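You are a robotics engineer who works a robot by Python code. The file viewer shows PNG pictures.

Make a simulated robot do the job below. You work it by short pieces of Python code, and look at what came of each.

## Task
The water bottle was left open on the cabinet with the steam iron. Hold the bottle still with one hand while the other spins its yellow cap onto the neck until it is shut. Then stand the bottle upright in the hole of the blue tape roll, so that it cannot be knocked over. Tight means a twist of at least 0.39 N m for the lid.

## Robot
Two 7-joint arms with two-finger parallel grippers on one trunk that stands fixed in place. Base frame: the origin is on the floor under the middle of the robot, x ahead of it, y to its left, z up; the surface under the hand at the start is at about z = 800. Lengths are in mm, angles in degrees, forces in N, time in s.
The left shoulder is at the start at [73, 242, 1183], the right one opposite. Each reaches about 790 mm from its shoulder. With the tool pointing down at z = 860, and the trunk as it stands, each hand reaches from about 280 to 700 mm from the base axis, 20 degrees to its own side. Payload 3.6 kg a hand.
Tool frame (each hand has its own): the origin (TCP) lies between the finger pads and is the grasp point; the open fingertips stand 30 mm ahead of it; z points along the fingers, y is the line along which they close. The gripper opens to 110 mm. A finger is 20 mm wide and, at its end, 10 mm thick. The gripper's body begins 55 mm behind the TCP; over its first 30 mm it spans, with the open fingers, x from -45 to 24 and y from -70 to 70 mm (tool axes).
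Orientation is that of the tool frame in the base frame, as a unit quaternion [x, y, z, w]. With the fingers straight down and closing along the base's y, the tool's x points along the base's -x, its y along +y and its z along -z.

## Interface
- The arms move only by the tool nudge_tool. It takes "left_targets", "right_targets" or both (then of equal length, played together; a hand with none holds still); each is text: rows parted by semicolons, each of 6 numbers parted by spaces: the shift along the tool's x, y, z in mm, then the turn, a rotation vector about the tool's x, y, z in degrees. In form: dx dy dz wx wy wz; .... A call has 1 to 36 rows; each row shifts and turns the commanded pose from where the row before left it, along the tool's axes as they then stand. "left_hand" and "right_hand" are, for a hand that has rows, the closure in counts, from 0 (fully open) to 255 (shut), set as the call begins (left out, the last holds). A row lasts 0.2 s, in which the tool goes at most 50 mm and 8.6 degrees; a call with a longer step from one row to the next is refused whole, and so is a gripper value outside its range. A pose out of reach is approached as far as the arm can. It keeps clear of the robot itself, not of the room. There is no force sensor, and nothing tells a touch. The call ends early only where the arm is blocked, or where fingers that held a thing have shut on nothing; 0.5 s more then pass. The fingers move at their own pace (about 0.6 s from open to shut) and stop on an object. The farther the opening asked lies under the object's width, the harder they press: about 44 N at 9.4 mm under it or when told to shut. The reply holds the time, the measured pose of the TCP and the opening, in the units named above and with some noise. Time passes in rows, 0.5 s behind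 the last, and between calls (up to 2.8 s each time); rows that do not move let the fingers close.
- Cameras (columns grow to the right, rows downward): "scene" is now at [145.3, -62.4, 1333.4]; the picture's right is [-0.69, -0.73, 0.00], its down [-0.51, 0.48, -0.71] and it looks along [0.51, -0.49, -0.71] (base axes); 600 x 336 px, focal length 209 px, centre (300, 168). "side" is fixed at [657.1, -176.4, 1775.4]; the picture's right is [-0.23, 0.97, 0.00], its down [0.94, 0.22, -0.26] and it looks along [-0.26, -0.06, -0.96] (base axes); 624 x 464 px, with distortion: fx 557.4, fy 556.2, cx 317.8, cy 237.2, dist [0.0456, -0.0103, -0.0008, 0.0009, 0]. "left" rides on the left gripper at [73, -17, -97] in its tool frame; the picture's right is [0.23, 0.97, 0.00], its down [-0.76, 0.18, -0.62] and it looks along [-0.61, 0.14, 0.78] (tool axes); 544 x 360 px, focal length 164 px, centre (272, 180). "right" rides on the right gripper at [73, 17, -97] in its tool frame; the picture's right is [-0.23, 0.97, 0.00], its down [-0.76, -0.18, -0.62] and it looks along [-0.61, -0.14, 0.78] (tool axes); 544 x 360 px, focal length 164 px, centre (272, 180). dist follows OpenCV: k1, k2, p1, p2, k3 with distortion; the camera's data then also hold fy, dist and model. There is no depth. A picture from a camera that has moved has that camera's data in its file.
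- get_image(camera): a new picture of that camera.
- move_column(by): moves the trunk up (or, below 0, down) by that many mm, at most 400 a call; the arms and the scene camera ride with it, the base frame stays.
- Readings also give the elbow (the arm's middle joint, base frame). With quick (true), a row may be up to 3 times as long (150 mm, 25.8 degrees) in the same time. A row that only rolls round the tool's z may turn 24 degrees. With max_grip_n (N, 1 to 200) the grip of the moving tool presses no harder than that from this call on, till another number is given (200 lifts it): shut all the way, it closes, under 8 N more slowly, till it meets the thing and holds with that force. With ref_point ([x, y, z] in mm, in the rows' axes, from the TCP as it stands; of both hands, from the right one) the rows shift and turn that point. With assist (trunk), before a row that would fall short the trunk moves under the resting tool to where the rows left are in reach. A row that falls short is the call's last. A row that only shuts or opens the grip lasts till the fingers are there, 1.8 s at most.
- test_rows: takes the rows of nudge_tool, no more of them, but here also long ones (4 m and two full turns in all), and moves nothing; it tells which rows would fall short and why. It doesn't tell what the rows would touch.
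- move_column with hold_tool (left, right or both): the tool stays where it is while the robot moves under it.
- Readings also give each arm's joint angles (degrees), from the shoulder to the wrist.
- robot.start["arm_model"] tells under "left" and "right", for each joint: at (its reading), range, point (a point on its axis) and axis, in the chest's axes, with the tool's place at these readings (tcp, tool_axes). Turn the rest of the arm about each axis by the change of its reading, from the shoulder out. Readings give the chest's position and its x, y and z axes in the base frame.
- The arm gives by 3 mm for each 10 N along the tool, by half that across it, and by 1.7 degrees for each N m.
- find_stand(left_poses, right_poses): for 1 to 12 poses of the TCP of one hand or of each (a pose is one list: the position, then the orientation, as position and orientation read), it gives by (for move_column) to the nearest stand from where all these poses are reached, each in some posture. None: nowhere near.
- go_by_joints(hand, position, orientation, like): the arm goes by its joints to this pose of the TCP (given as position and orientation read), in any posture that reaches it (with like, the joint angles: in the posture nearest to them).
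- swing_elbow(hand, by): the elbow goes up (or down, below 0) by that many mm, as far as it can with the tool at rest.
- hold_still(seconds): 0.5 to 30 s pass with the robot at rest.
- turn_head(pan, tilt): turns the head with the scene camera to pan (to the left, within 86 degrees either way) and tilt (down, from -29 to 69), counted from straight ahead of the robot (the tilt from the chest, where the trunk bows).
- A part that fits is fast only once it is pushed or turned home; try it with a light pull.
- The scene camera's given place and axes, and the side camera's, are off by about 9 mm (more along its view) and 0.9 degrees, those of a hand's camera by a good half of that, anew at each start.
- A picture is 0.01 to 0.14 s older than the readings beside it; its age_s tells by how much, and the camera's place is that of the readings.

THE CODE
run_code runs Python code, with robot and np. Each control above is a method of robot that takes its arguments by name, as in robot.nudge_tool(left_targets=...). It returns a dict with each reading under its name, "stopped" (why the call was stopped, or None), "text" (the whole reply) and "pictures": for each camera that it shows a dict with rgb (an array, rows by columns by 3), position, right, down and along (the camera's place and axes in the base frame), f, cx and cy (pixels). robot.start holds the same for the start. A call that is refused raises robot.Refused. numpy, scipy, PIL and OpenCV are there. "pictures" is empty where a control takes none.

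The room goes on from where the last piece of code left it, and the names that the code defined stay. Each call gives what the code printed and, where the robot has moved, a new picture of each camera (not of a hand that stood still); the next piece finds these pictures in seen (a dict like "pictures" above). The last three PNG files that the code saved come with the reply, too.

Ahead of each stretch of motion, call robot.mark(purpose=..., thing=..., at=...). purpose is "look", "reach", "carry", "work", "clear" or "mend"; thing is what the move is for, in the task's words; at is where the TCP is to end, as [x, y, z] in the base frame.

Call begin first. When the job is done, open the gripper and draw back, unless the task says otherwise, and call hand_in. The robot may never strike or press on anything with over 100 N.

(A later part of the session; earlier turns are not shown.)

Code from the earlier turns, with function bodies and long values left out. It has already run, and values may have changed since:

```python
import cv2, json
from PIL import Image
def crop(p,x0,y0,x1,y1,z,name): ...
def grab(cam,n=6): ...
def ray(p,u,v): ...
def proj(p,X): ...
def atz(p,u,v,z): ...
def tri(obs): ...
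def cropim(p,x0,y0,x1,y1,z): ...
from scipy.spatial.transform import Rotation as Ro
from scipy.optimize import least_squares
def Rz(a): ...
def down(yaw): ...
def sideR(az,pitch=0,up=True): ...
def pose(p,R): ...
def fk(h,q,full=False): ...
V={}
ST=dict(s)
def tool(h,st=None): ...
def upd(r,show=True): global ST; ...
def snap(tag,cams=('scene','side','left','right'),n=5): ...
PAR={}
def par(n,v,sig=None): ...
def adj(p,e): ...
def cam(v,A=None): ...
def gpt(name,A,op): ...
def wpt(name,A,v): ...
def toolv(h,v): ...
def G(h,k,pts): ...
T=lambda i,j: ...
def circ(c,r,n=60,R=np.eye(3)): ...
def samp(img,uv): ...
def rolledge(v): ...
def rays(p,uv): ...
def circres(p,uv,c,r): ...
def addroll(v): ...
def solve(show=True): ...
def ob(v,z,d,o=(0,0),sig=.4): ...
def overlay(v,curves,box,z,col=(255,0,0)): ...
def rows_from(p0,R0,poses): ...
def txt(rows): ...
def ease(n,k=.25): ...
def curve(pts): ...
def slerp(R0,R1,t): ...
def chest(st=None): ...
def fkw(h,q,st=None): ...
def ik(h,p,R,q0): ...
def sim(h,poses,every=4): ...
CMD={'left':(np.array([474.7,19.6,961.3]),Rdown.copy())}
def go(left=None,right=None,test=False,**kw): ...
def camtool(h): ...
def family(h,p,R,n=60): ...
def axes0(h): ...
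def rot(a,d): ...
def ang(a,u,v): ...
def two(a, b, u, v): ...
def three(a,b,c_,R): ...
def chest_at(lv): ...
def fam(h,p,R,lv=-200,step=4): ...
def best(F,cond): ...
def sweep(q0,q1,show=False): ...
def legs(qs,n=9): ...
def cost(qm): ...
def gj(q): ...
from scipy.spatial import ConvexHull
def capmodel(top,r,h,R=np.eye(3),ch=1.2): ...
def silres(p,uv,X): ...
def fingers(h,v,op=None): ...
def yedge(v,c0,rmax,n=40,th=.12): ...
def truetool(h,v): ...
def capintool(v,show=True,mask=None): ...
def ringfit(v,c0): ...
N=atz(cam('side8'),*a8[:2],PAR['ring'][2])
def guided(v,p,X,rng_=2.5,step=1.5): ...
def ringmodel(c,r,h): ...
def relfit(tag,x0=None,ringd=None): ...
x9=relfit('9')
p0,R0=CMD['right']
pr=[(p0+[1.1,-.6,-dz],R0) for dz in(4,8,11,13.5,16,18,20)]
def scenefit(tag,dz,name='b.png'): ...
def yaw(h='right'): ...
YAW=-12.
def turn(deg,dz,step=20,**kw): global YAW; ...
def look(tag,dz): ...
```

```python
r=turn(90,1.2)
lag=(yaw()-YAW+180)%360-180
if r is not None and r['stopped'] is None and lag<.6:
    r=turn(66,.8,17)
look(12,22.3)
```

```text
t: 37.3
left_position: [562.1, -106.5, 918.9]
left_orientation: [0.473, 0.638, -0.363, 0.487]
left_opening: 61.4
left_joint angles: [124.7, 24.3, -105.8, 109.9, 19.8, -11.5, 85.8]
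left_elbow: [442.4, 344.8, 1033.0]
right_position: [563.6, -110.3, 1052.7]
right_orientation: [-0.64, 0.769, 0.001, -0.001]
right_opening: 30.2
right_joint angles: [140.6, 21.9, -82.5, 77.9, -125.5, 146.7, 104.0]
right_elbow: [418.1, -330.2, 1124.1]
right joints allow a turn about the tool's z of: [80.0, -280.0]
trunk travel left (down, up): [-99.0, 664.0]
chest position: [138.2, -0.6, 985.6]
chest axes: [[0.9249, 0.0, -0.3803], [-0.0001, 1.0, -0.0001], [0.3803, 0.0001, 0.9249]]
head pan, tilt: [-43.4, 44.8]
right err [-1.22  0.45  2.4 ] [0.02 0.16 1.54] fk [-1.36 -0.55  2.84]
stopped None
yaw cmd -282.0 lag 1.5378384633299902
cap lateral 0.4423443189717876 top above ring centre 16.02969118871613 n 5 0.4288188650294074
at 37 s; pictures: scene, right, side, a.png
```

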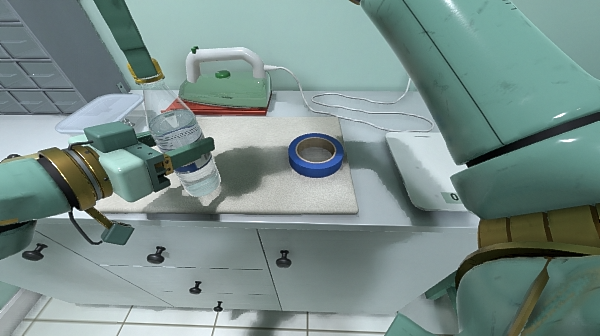

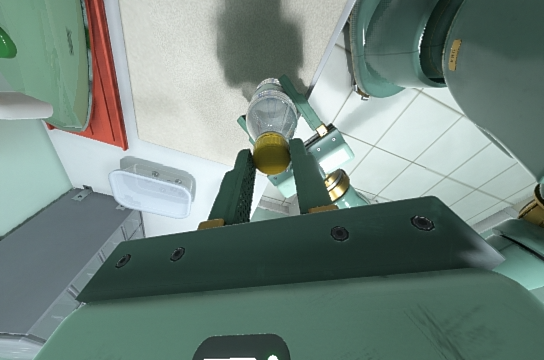

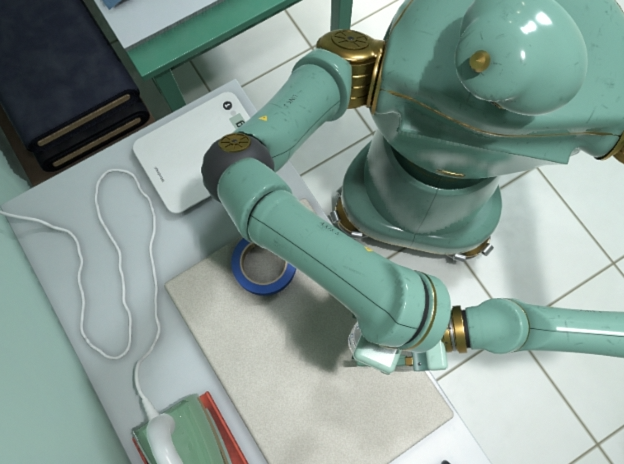

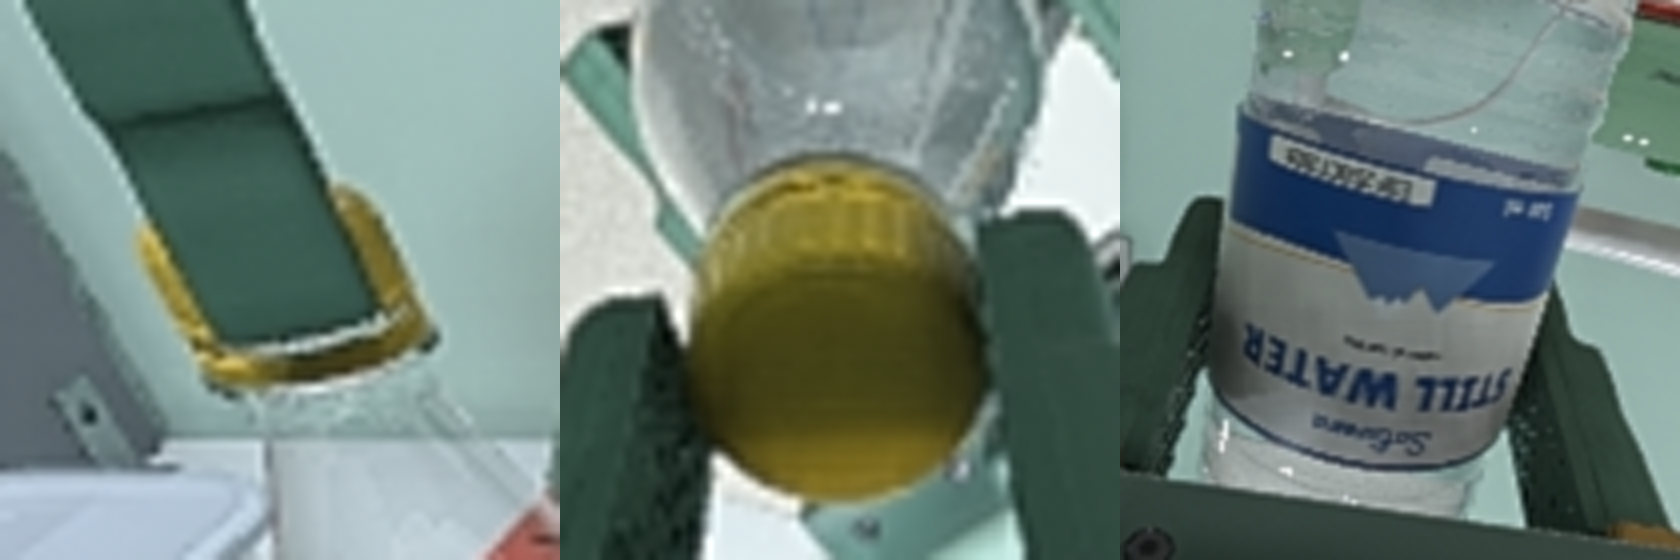

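```python
for t in('10','11','12'):
    Rl=tool('left',V['left'+t]['st'])[1];print(t,'left turn',Ro.from_matrix(Rl@CMD['left'][1].T).as_rotvec(degrees=True),Ro.from_matrix(toolv('left','left'+t)[1]@CMD['left'][1].T).as_rotvec(degrees=True))
print('right at rest',Ro.from_matrix(toolv('right','right12')[1]@CMD['right'][1].T).as_rotvec(degrees=True))
# left hand twist from the picture background
g=lambda v:cv2.cvtColor(V[v]['rgb'],cv2.COLOR_RGB2GRAY)
m=np.zeros((360,544),np.uint8);m[100:280,440:544]=1;m[110:170,340:400]=1
a=cv2.goodFeaturesToTrack(g('left11'),25,.05,5,mask=m);b,ok,_=cv2.calcOpticalFlowPyrLK(g('left11'),g('left12'),a,None)
c_=cam('left11');az=lambda uv:np.degrees(np.arctan2(*rays(c_,uv[:,0])[:,[1,0]].T));print('bg turn',np.sort(az(b)-az(a)))
Image.fromarray(np.hstack([overlay('scene'+t,[],(120,50,175,95),10) for t in('9','11','12')])).save('a.png')
addroll('right9');addroll('right11');ob('right9',1,{});ob('right11',1,{});solve(False);print('roll',PAR['roll'])
rx,ry,rz,_=PAR['roll'];p0=CMD['right'][0]
for dyaw in(0,40,80):
    c=curve([p0,p0+[-2,-4,20],p0+[-40,-85,38],[rx+5,ry+10,p0[2]+38],[rx,ry,p0[2]+35]])
    pr=[(c(a),down(YAW+dyaw*a)) for a in ease(18,.35)]
    pr+=[(np.array([rx,ry,p0[2]]),pr[-1][1]),(np.array([rx,ry,p0[2]+35]),pr[-1][1])]
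    go(right=pr,test=True)
sim('right',pr)
```

```text
10 left turn [0.21 0.2  0.12] [0.17 0.02 0.15]
11 left turn [0.12 0.07 0.11] [ 0.11 -0.01  0.15]
12 left turn [ 0.13  0.19 -1.21] [-0.    0.14 -1.12]
right at rest [-0.01  0.04  1.39]
bg turn [0.88 0.94 0.95 0.99 1.03 1.04]
roll [ 469.6  -312.74  840.88   41.66]
TEST: every row is in reach
TEST: every row is in reach
TEST: every row is in reach
3 [ 560. -121. 1075.] [ 145.   22.  -86.   76. -123.  148.   91.] 0.0 elbow [ 407. -334. 1143.]
7 [ 529. -187. 1088.] [ 152.   34.  -91.   85. -118.  148.   65.] 0.0 elbow [ 369. -393. 1152.]
11 [ 498. -253. 1088.] [ 159.   45.  -98.   93. -115.  148.   36.] 0.0 elbow [ 322. -444. 1151.]
15 [ 474. -303. 1088.] [ 168.   53. -107.   97. -115.  150.   11.] 0.0 elbow [ 282. -475. 1147.]
19 [ 470. -313. 1085.] [ 170.   55. -109.   98. -115.  150.    6.] 0.0 elbow [ 273. -481. 1144.]
at 37 s; pictures: scene, side, a.png
```

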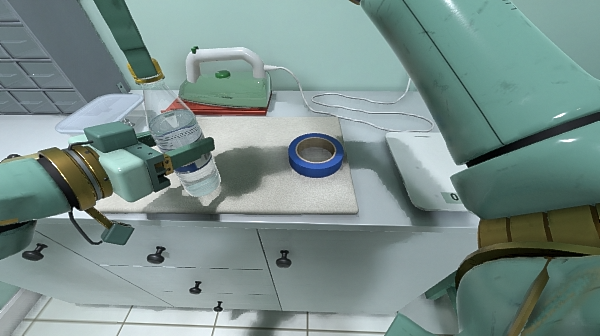

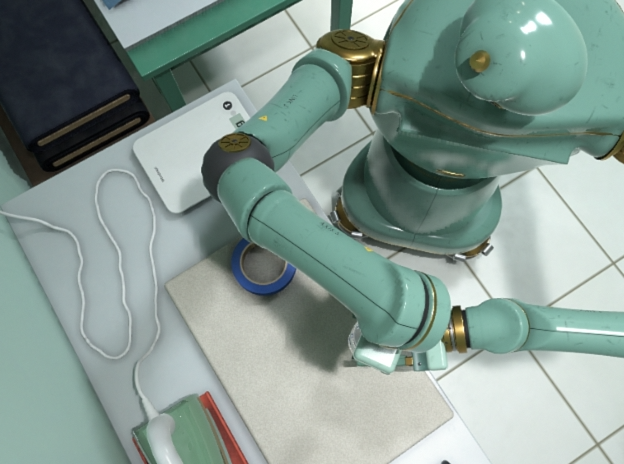

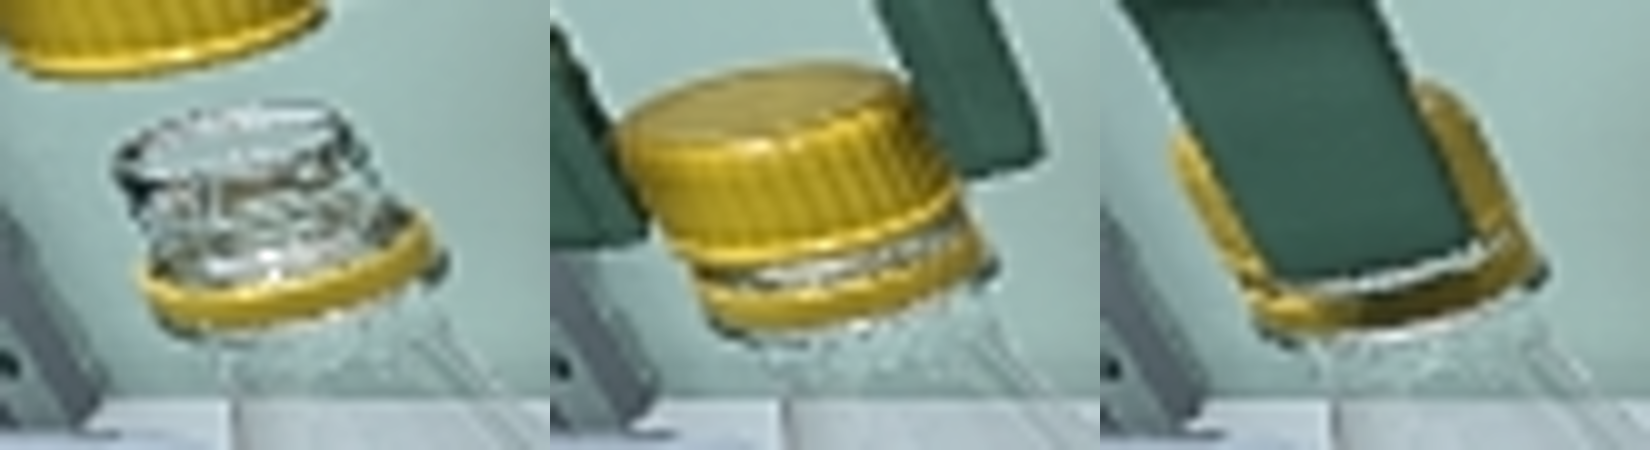

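```python
r=turn(10,0,5)
look(13,22)
print('left',Ro.from_matrix(tool('left')[1]@CMD['left'][1].T).as_rotvec(degrees=True),'right at rest',Ro.from_matrix(toolv('right','right13')[1]@CMD['right'][1].T).as_rotvec(degrees=True))
Image.fromarray(np.hstack([overlay('right'+t,[],(245,125,300,180),10) for t in('11','12','13')])).save('b.png')
```

```text
t: 38.2
left_position: [562.1, -106.6, 918.9]
left_orientation: [0.473, 0.638, -0.364, 0.487]
left_opening: 61.4
left_joint angles: [124.7, 24.2, -105.8, 109.8, 19.7, -11.0, 85.6]
left_elbow: [442.4, 344.8, 1033.0]
right_position: [562.4, -109.8, 1053.0]
right_orientation: [-0.572, 0.82, 0.0, -0.001]
right_opening: 29.9
right_joint angles: [141.4, 21.8, -83.7, 77.8, -123.7, 145.3, 114.3]
right_elbow: [416.8, -333.0, 1124.5]
right joints allow a turn about the tool's z of: [70.0, -290.0]
trunk travel left (down, up): [-99.0, 664.0]
chest position: [138.2, -0.5, 985.6]
chest axes: [[0.9249, -0.0001, -0.3803], [0.0, 1.0, -0.0002], [0.3803, 0.0002, 0.9249]]
head pan, tilt: [-43.4, 44.8]
right err [-2.42  0.95  2.7 ] [-0.06  0.1   1.8 ] fk [-1.4   0.38  3.19]
stopped None
yaw cmd -292.0 lag 1.7963009148486435
cap lateral 0.8459953011176405 top above ring centre 16.43092406054018 n 6 0.1916403866373591
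left [ 0.06  0.24 -1.27] right at rest [-0.08  0.12  1.69]
at 38 s; pictures: scene, right, side, a.png, b.png
```

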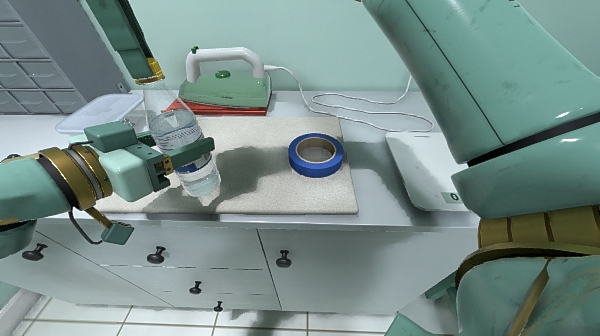

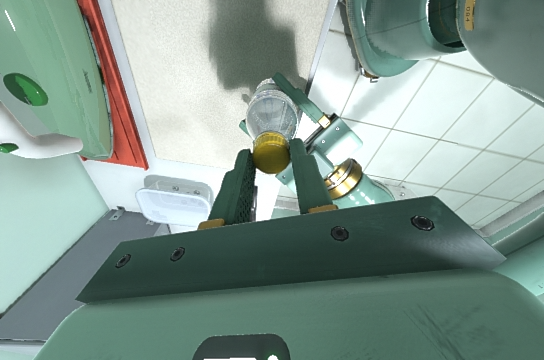

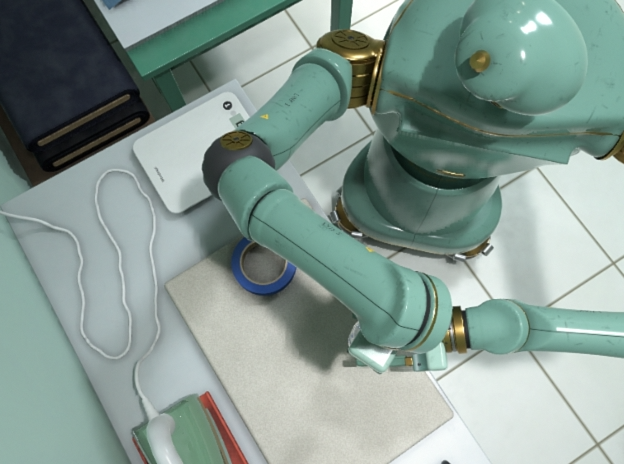

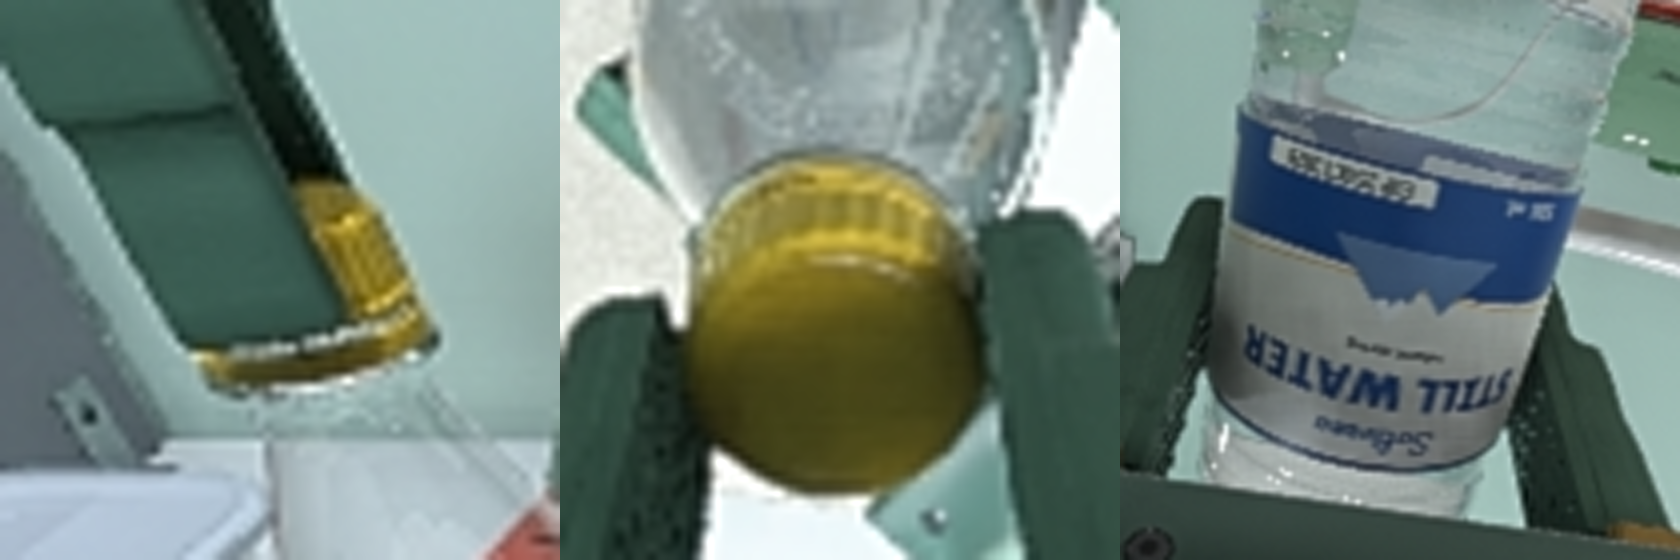

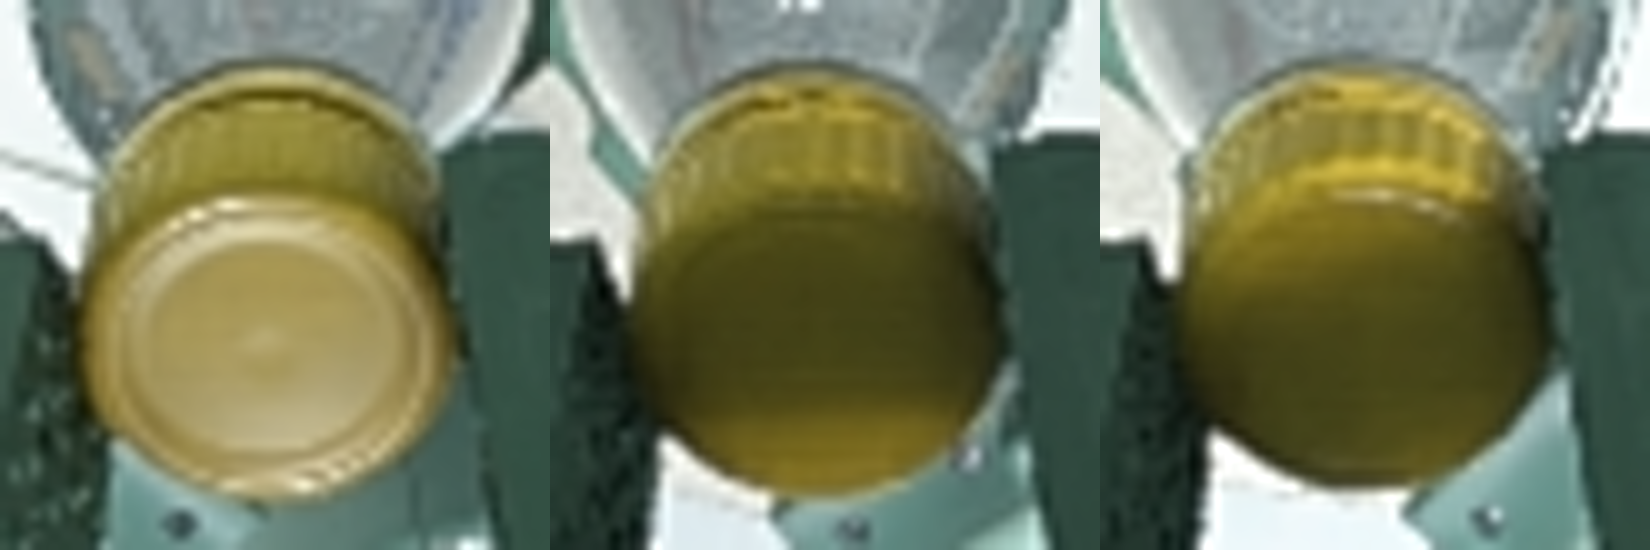

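```python
pL,RLc=CMD['left']
back=-RLc[:,2]*120
pl=[(pL,RLc)]*3+[(pL+back*a,RLc) for a in ease(7,.35)]
robot.mark(purpose='clear',thing='water bottle',at=(pL+back).round().tolist())
r=go(left=pl,left_hand=0)
assert r is not None and r['stopped'] is None and ST['left_opening']>100 and 28<ST['right_opening']<32
p0=CMD['right'][0];z0=p0[2]+2.7
c=curve([p0,p0+[0,0,8],p0+[-4,-9,28],[p0[0]-40,p0[1]-85,z0+38],[rx+5,ry+10,z0+37],[rx,ry,z0+35]])
u=np.r_[.015,.04,.04+.96*ease(17,.4)]
pr=[(c(a),down(YAW+50*np.clip((a-.04)/.8,0,1))) for a in u]
robot.mark(purpose='carry',thing='water bottle',at=[round(rx),round(ry),round(z0)])
r=go(right=pr)
if r is not None:YAW+=50
snap(14)
tp,tR=truetool('right','right14')
cv=[circ([rx,ry,rz],38),circ([rx,ry,851],27),circ([rx,ry,860],31.3),circ([rx,ry,1049],16,30)]
Image.fromarray(overlay('scene14',cv,(270,10,360,190),6)).save('a.png')
Image.fromarray(overlay('right14',cv,(215,50,335,185),7)).save('b.png')
u0=proj(cam('left14'),np.array([rx,ry,860]))[0].astype(int);print(u0)
Image.fromarray(overlay('left14',cv,(u0[0]-45,max(0,u0[1]-30),u0[0]+45,u0[1]+110),7)).save('c.png')
```

```text
t: 41.6
left_position: [527.8, 3.5, 950.6]
left_orientation: [0.465, 0.643, -0.358, 0.493]
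left_opening: 109.7
left_joint angles: [136.3, 45.1, -112.9, 126.7, 22.5, -5.6, 82.0]
left_elbow: [377.5, 441.2, 1064.4]
right_position: [562.9, -109.9, 1053.0]
right_orientation: [-0.56, 0.828, 0.001, 0.0]
right_opening: 29.9
right_joint angles: [141.2, 21.8, -83.4, 77.7, -124.1, 145.5, 115.9]
right_elbow: [415.9, -330.8, 1126.2]
left joints allow a turn about the tool's z of: [360.0, -140.0]
trunk travel left (down, up): [-99.0, 664.0]
chest position: [137.9, -0.5, 985.7]
chest axes: [[0.925, 0.0, -0.38], [0.0, 1.0, -0.0002], [0.38, 0.0002, 0.925]]
head pan, tilt: [-43.4, 44.8]
left err [ 2.12 -1.24  0.34] [-0.07  0.09  0.17] fk [ 1.65 -2.64  1.14]
stopped None
t: 45.8
left_position: [528.0, 3.0, 950.4]
left_orientation: [0.466, 0.642, -0.358, 0.492]
left_opening: 109.7
left_joint angles: [136.2, 45.1, -112.9, 126.8, 22.5, -5.6, 82.0]
left_elbow: [377.5, 441.2, 1064.4]
right_position: [468.1, -314.0, 1089.3]
right_orientation: [0.857, -0.516, 0.001, 0.001]
right_opening: 29.9
right_joint angles: [169.4, 54.4, -108.1, 97.5, -117.3, 152.6, 43.9]
right_elbow: [275.0, -478.9, 1144.9]
right joints allow a turn about the tool's z of: [130.0, -210.0]
trunk travel left (down, up): [-99.0, 664.0]
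chest position: [138.3, -1.1, 985.6]
chest axes: [[0.9248, 0.0001, -0.3805], [0.0, 1.0, 0.0004], [0.3805, -0.0004, 0.9248]]
head pan, tilt: [-43.4, 44.8]
right err [-1.5  -1.26  1.3 ] [-0.16 -0.04 -0.1 ] fk [-0.8  -1.16  1.37]
stopped None
[197  68]
at 46 s; pictures: scene, right, left, side, a.png, b.png, c.png
```

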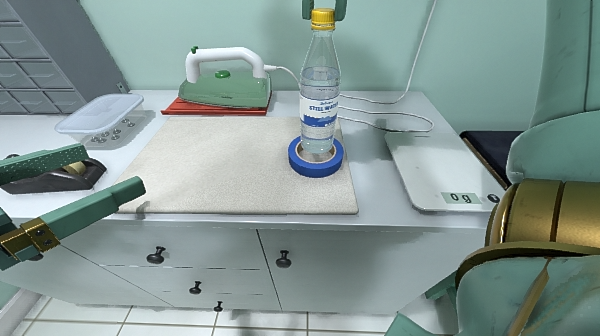

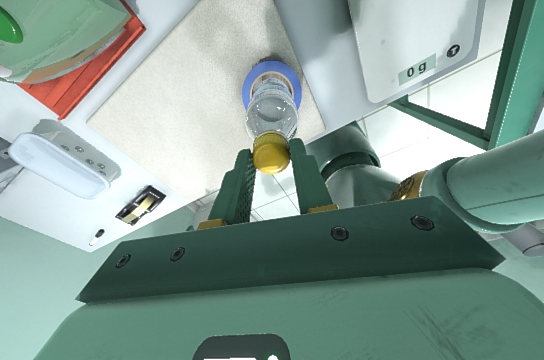

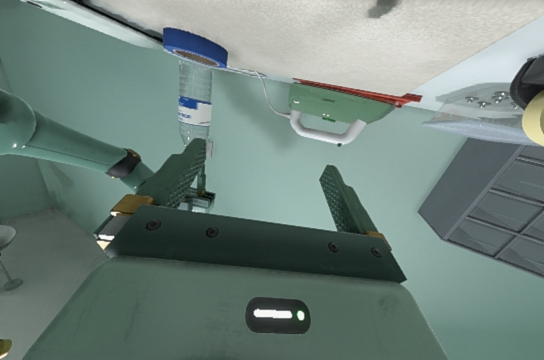

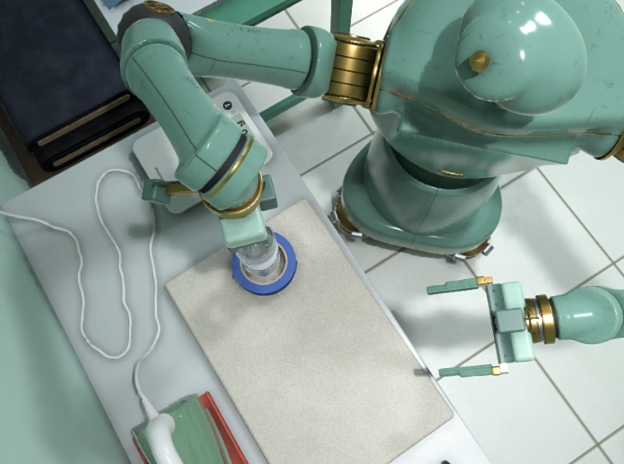

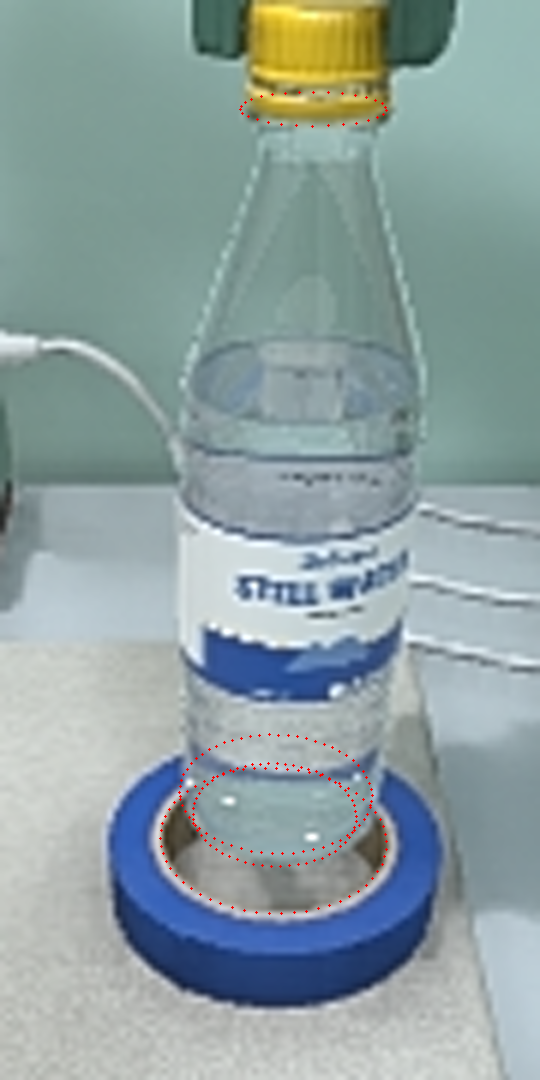

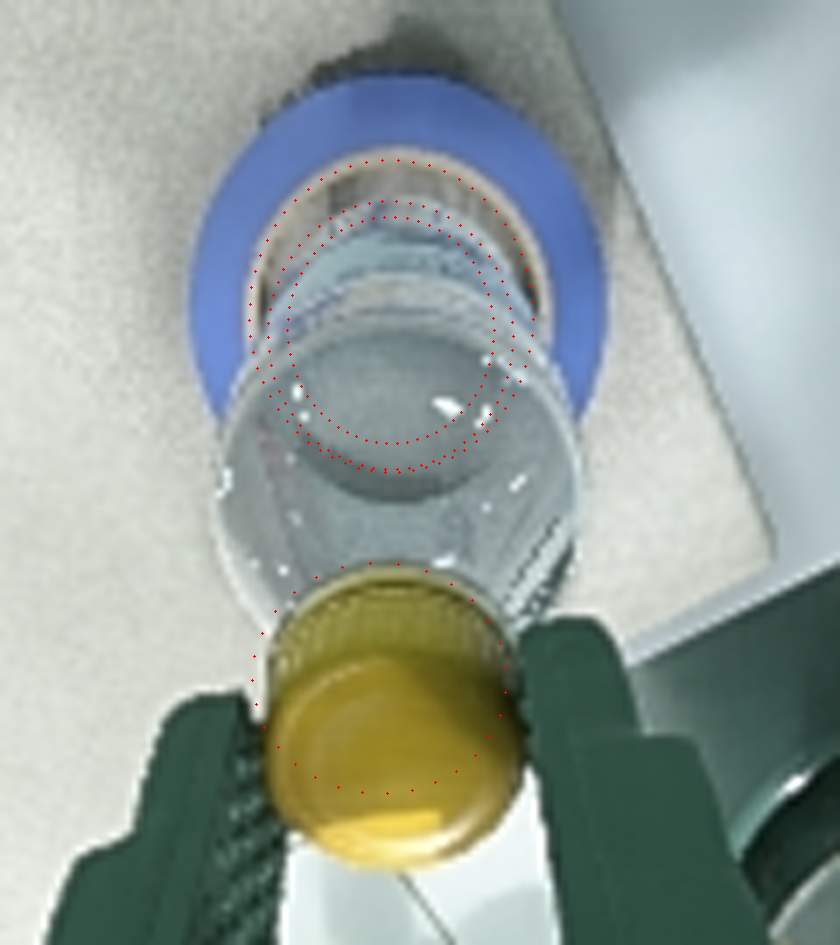

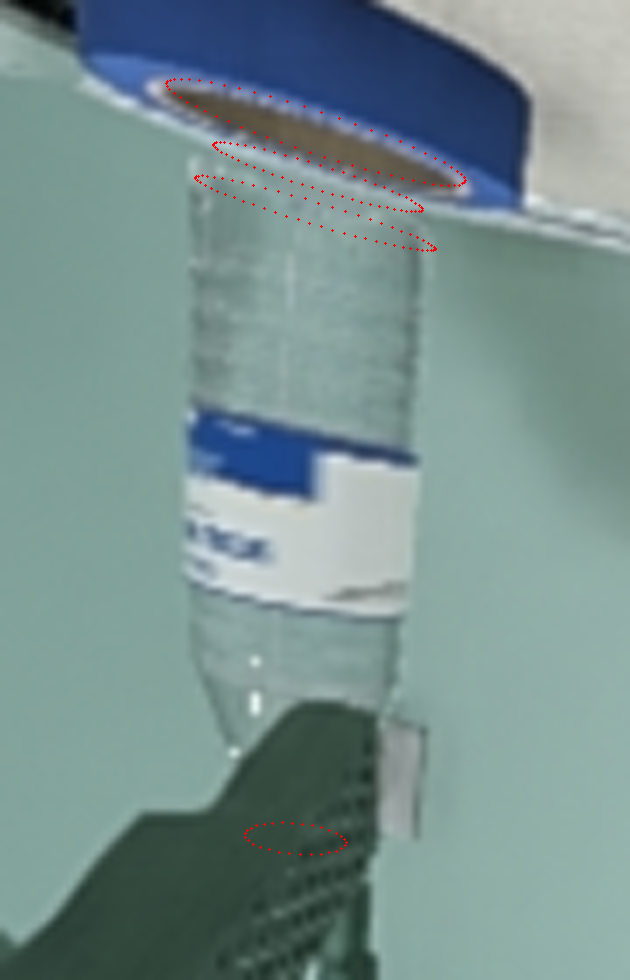

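```python
p0,R0=CMD['right']
r=go(right=[(p0+[1.3*min(1,dz/6),.8*min(1,dz/6),-dz],R0) for dz in(2.5,6,11,17,23,29,33,35.5,37.3)])
snap(15)
cv=[circ([rx,ry,rz],38),circ([rx,ry,1014.6],16,30)]
Image.fromarray(np.hstack([overlay('scene15',cv,(270,10,360,190),5),overlay('side15',cv,(215,195,315,345),6)])).save('a.png')
p0,R0=CMD['right']
for dest,tilt in(([485,-345,1120],25),([500,-380,1125],35),([510,-400,1130],45)):
    dv=np.array(dest)-p0;az_=np.array([.9,-.44,0]);ax=np.cross([0,0,-1],az_)
    c=curve([p0,p0+[0,0,22],dest]);u=ease(9,.35)
    pr=[(p0,R0)]*3+[(c(a),rot(ax,tilt*np.clip((a-.2)/.8,0,1))@R0) for a in u]
    go(right=pr,test=True);sim('right',pr)
```

```text
t: 47.7
left_position: [528.0, 3.1, 950.4]
left_orientation: [0.466, 0.642, -0.358, 0.492]
left_opening: 109.7
left_joint angles: [136.2, 45.1, -112.9, 126.8, 22.5, -5.6, 82.0]
left_elbow: [377.5, 441.2, 1064.4]
right_position: [469.9, -311.4, 1052.9]
right_orientation: [0.857, -0.515, 0.001, 0.001]
right_opening: 29.9
right_joint angles: [162.9, 58.3, -103.6, 103.8, -116.3, 147.3, 51.3]
right_elbow: [278.8, -492.0, 1117.2]
right joints allow a turn about the tool's z of: [130.0, -220.0]
trunk travel left (down, up): [-99.0, 664.0]
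chest position: [138.3, -0.9, 985.6]
chest axes: [[0.9248, 0.0001, -0.3803], [0.0, 1.0, 0.0002], [0.3803, -0.0002, 0.9248]]
head pan, tilt: [-43.4, 44.8]
right err [-1.    0.54  2.2 ] [-0.16 -0.04 -0.01] fk [-0.86 -0.97  2.58]
stopped None
TEST: every row is in reach
3 [ 471. -312. 1055.] [ 163.   58. -103.  103. -116.  147.   51.] 0.0 elbow [ 282. -492. 1120.]
7 [ 474. -319. 1094.] [ 170.   57. -104.  103. -122.  147.   49.] 0.0 elbow [ 267. -487. 1140.]
11 [ 485. -345. 1120.] [ 170.   59.  -99.  105. -136.  149.   44.] 0.0 elbow [ 259. -495. 1132.]
TEST: every row is in reach
3 [ 471. -312. 1056.] [ 163.   58. -104.  103. -116.  148.   51.] 0.0 elbow [ 282. -492. 1121.]
7 [ 478. -329. 1103.] [ 170.   57. -102.  104. -128.  149.   47.] 0.0 elbow [ 264. -490. 1137.]
11 [ 500. -380. 1125.] [ 170.   64.  -98.  108. -142.  143.   43.] 0.0 elbow [ 247. -510. 1113.]
TEST: every row is in reach
3 [ 471. -312. 1057.] [ 163.   58. -104.  103. -116.  148.   51.] 0.0 elbow [ 281. -491. 1122.]
7 [ 481. -335. 1110.] [ 170.   58. -101.  105. -131.  148.   47.] 0.0 elbow [ 261. -493. 1134.]
11 [ 510. -400. 1130.] [ 169.   68.  -97.  113. -146.  135.   46.] 0.0 elbow [ 238. -521. 1096.]
at 48 s; pictures: scene, right, side, a.png
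```

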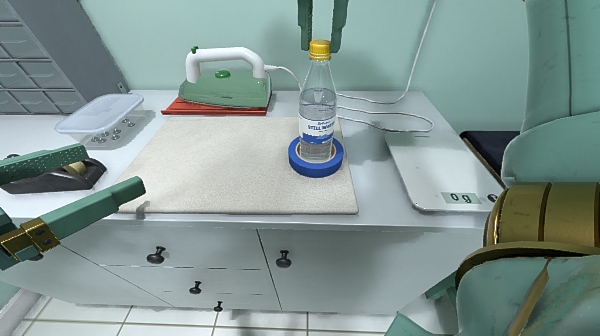

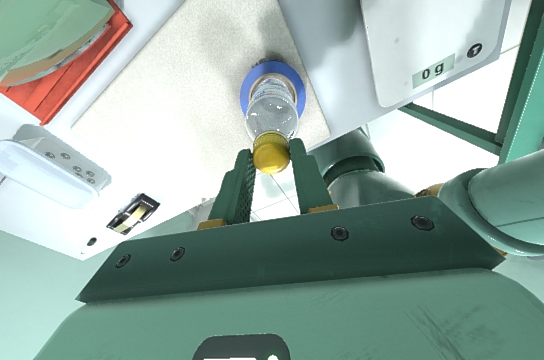

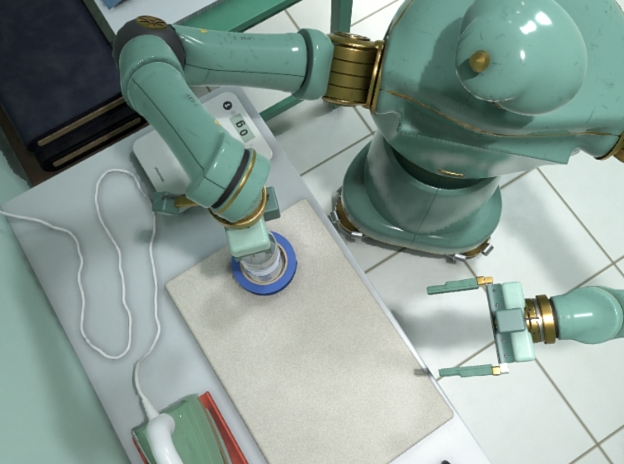

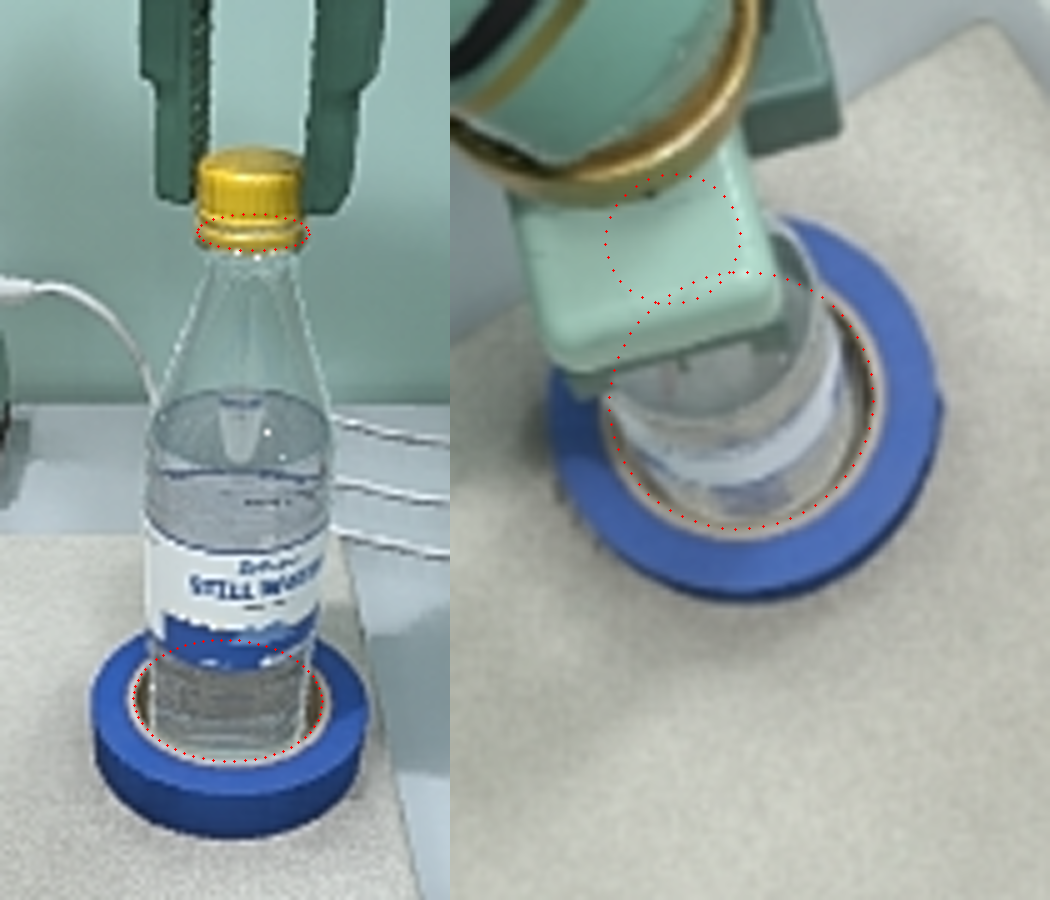

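```python
robot.mark(purpose='clear',thing='water bottle',at=[510,-400,1130])
r=go(right=pr,right_hand=0)
snap(16)
cv=[circ([rx,ry,rz],38),circ([rx,ry,1014.6],16,30)]
Image.fromarray(np.hstack([overlay('scene16',[],(270,10,360,190),5),overlay('side16',cv,(215,195,315,345),6)])).save('a.png')
Image.fromarray(np.vstack([V['scene1']['rgb'],V['scene16']['rgb']])).save('b.png')
crop(V['scene16'],300,32,340,68,16,'c.png')
```

```text
t: 51.2
left_position: [528.0, 3.3, 950.3]
left_orientation: [0.465, 0.643, -0.358, 0.493]
left_opening: 109.7
left_joint angles: [136.3, 45.1, -112.9, 126.8, 22.5, -5.6, 82.0]
left_elbow: [377.5, 441.2, 1064.4]
right_position: [509.0, -399.9, 1130.5]
right_orientation: [0.793, -0.475, 0.38, -0.035]
right_opening: 110.1
right_joint angles: [165.8, 68.4, -92.8, 112.2, -148.7, 137.7, 44.1]
right_elbow: [242.9, -520.7, 1089.0]
right joints allow a turn about the tool's z of: [140.0, -210.0]
trunk travel left (down, up): [-99.0, 664.0]
chest position: [138.3, -0.7, 985.5]
chest axes: [[0.9247, 0.0, -0.3806], [0.0, 1.0, 0.0], [0.3806, 0.0, 0.9247]]
head pan, tilt: [-43.4, 44.8]
right err [-1.   0.1  0.5] [0.25 0.12 0.23] fk [-0.61 -1.13  1.99]
stopped None
at 51 s; pictures: scene, right, side, a.png, b.png, c.png
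```

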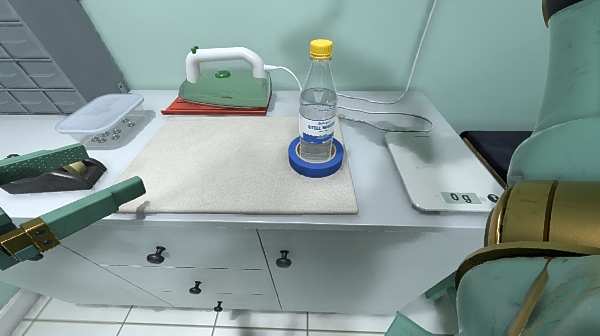

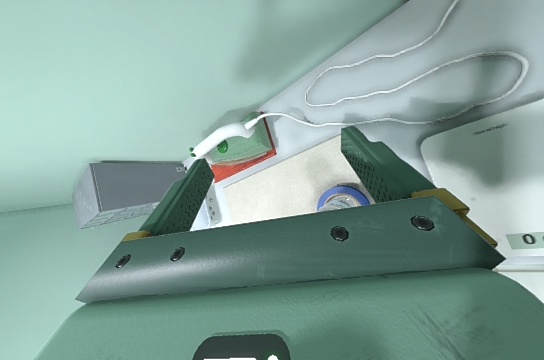

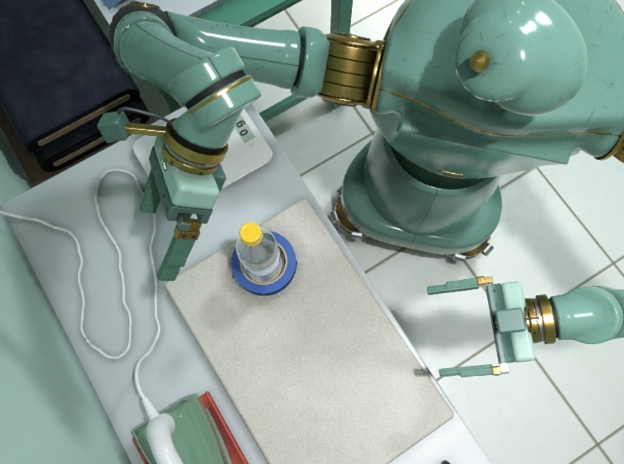

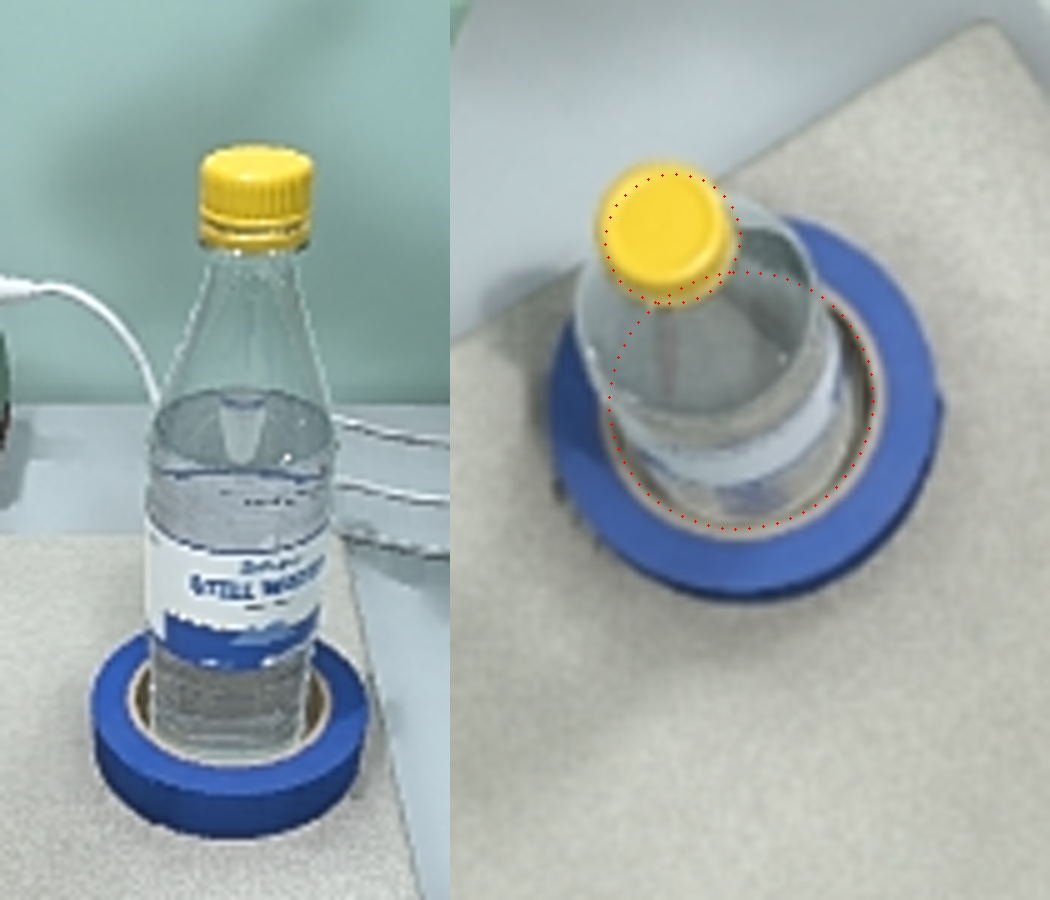

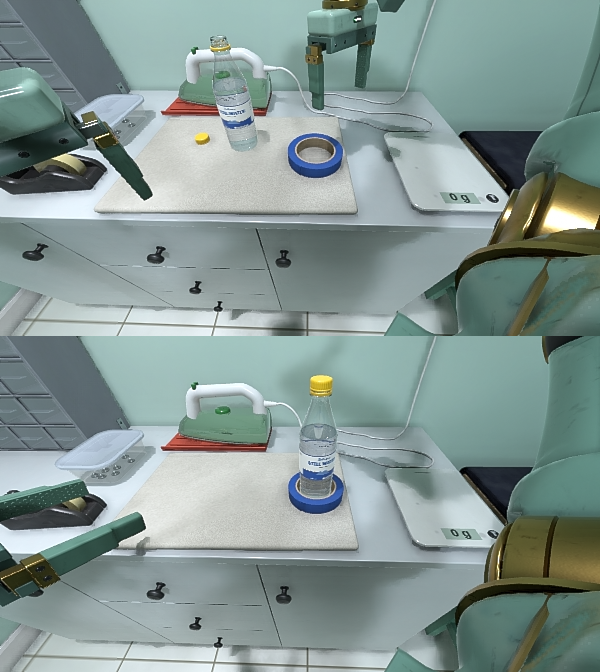

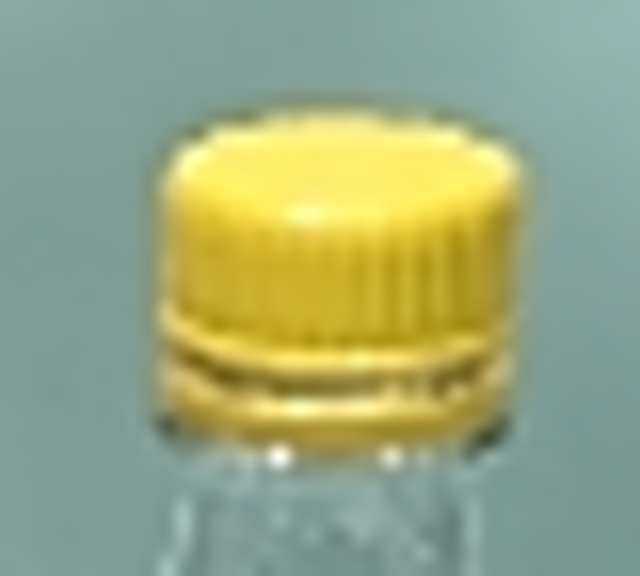

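Request:
hand_in()

```text
Handed in.
```

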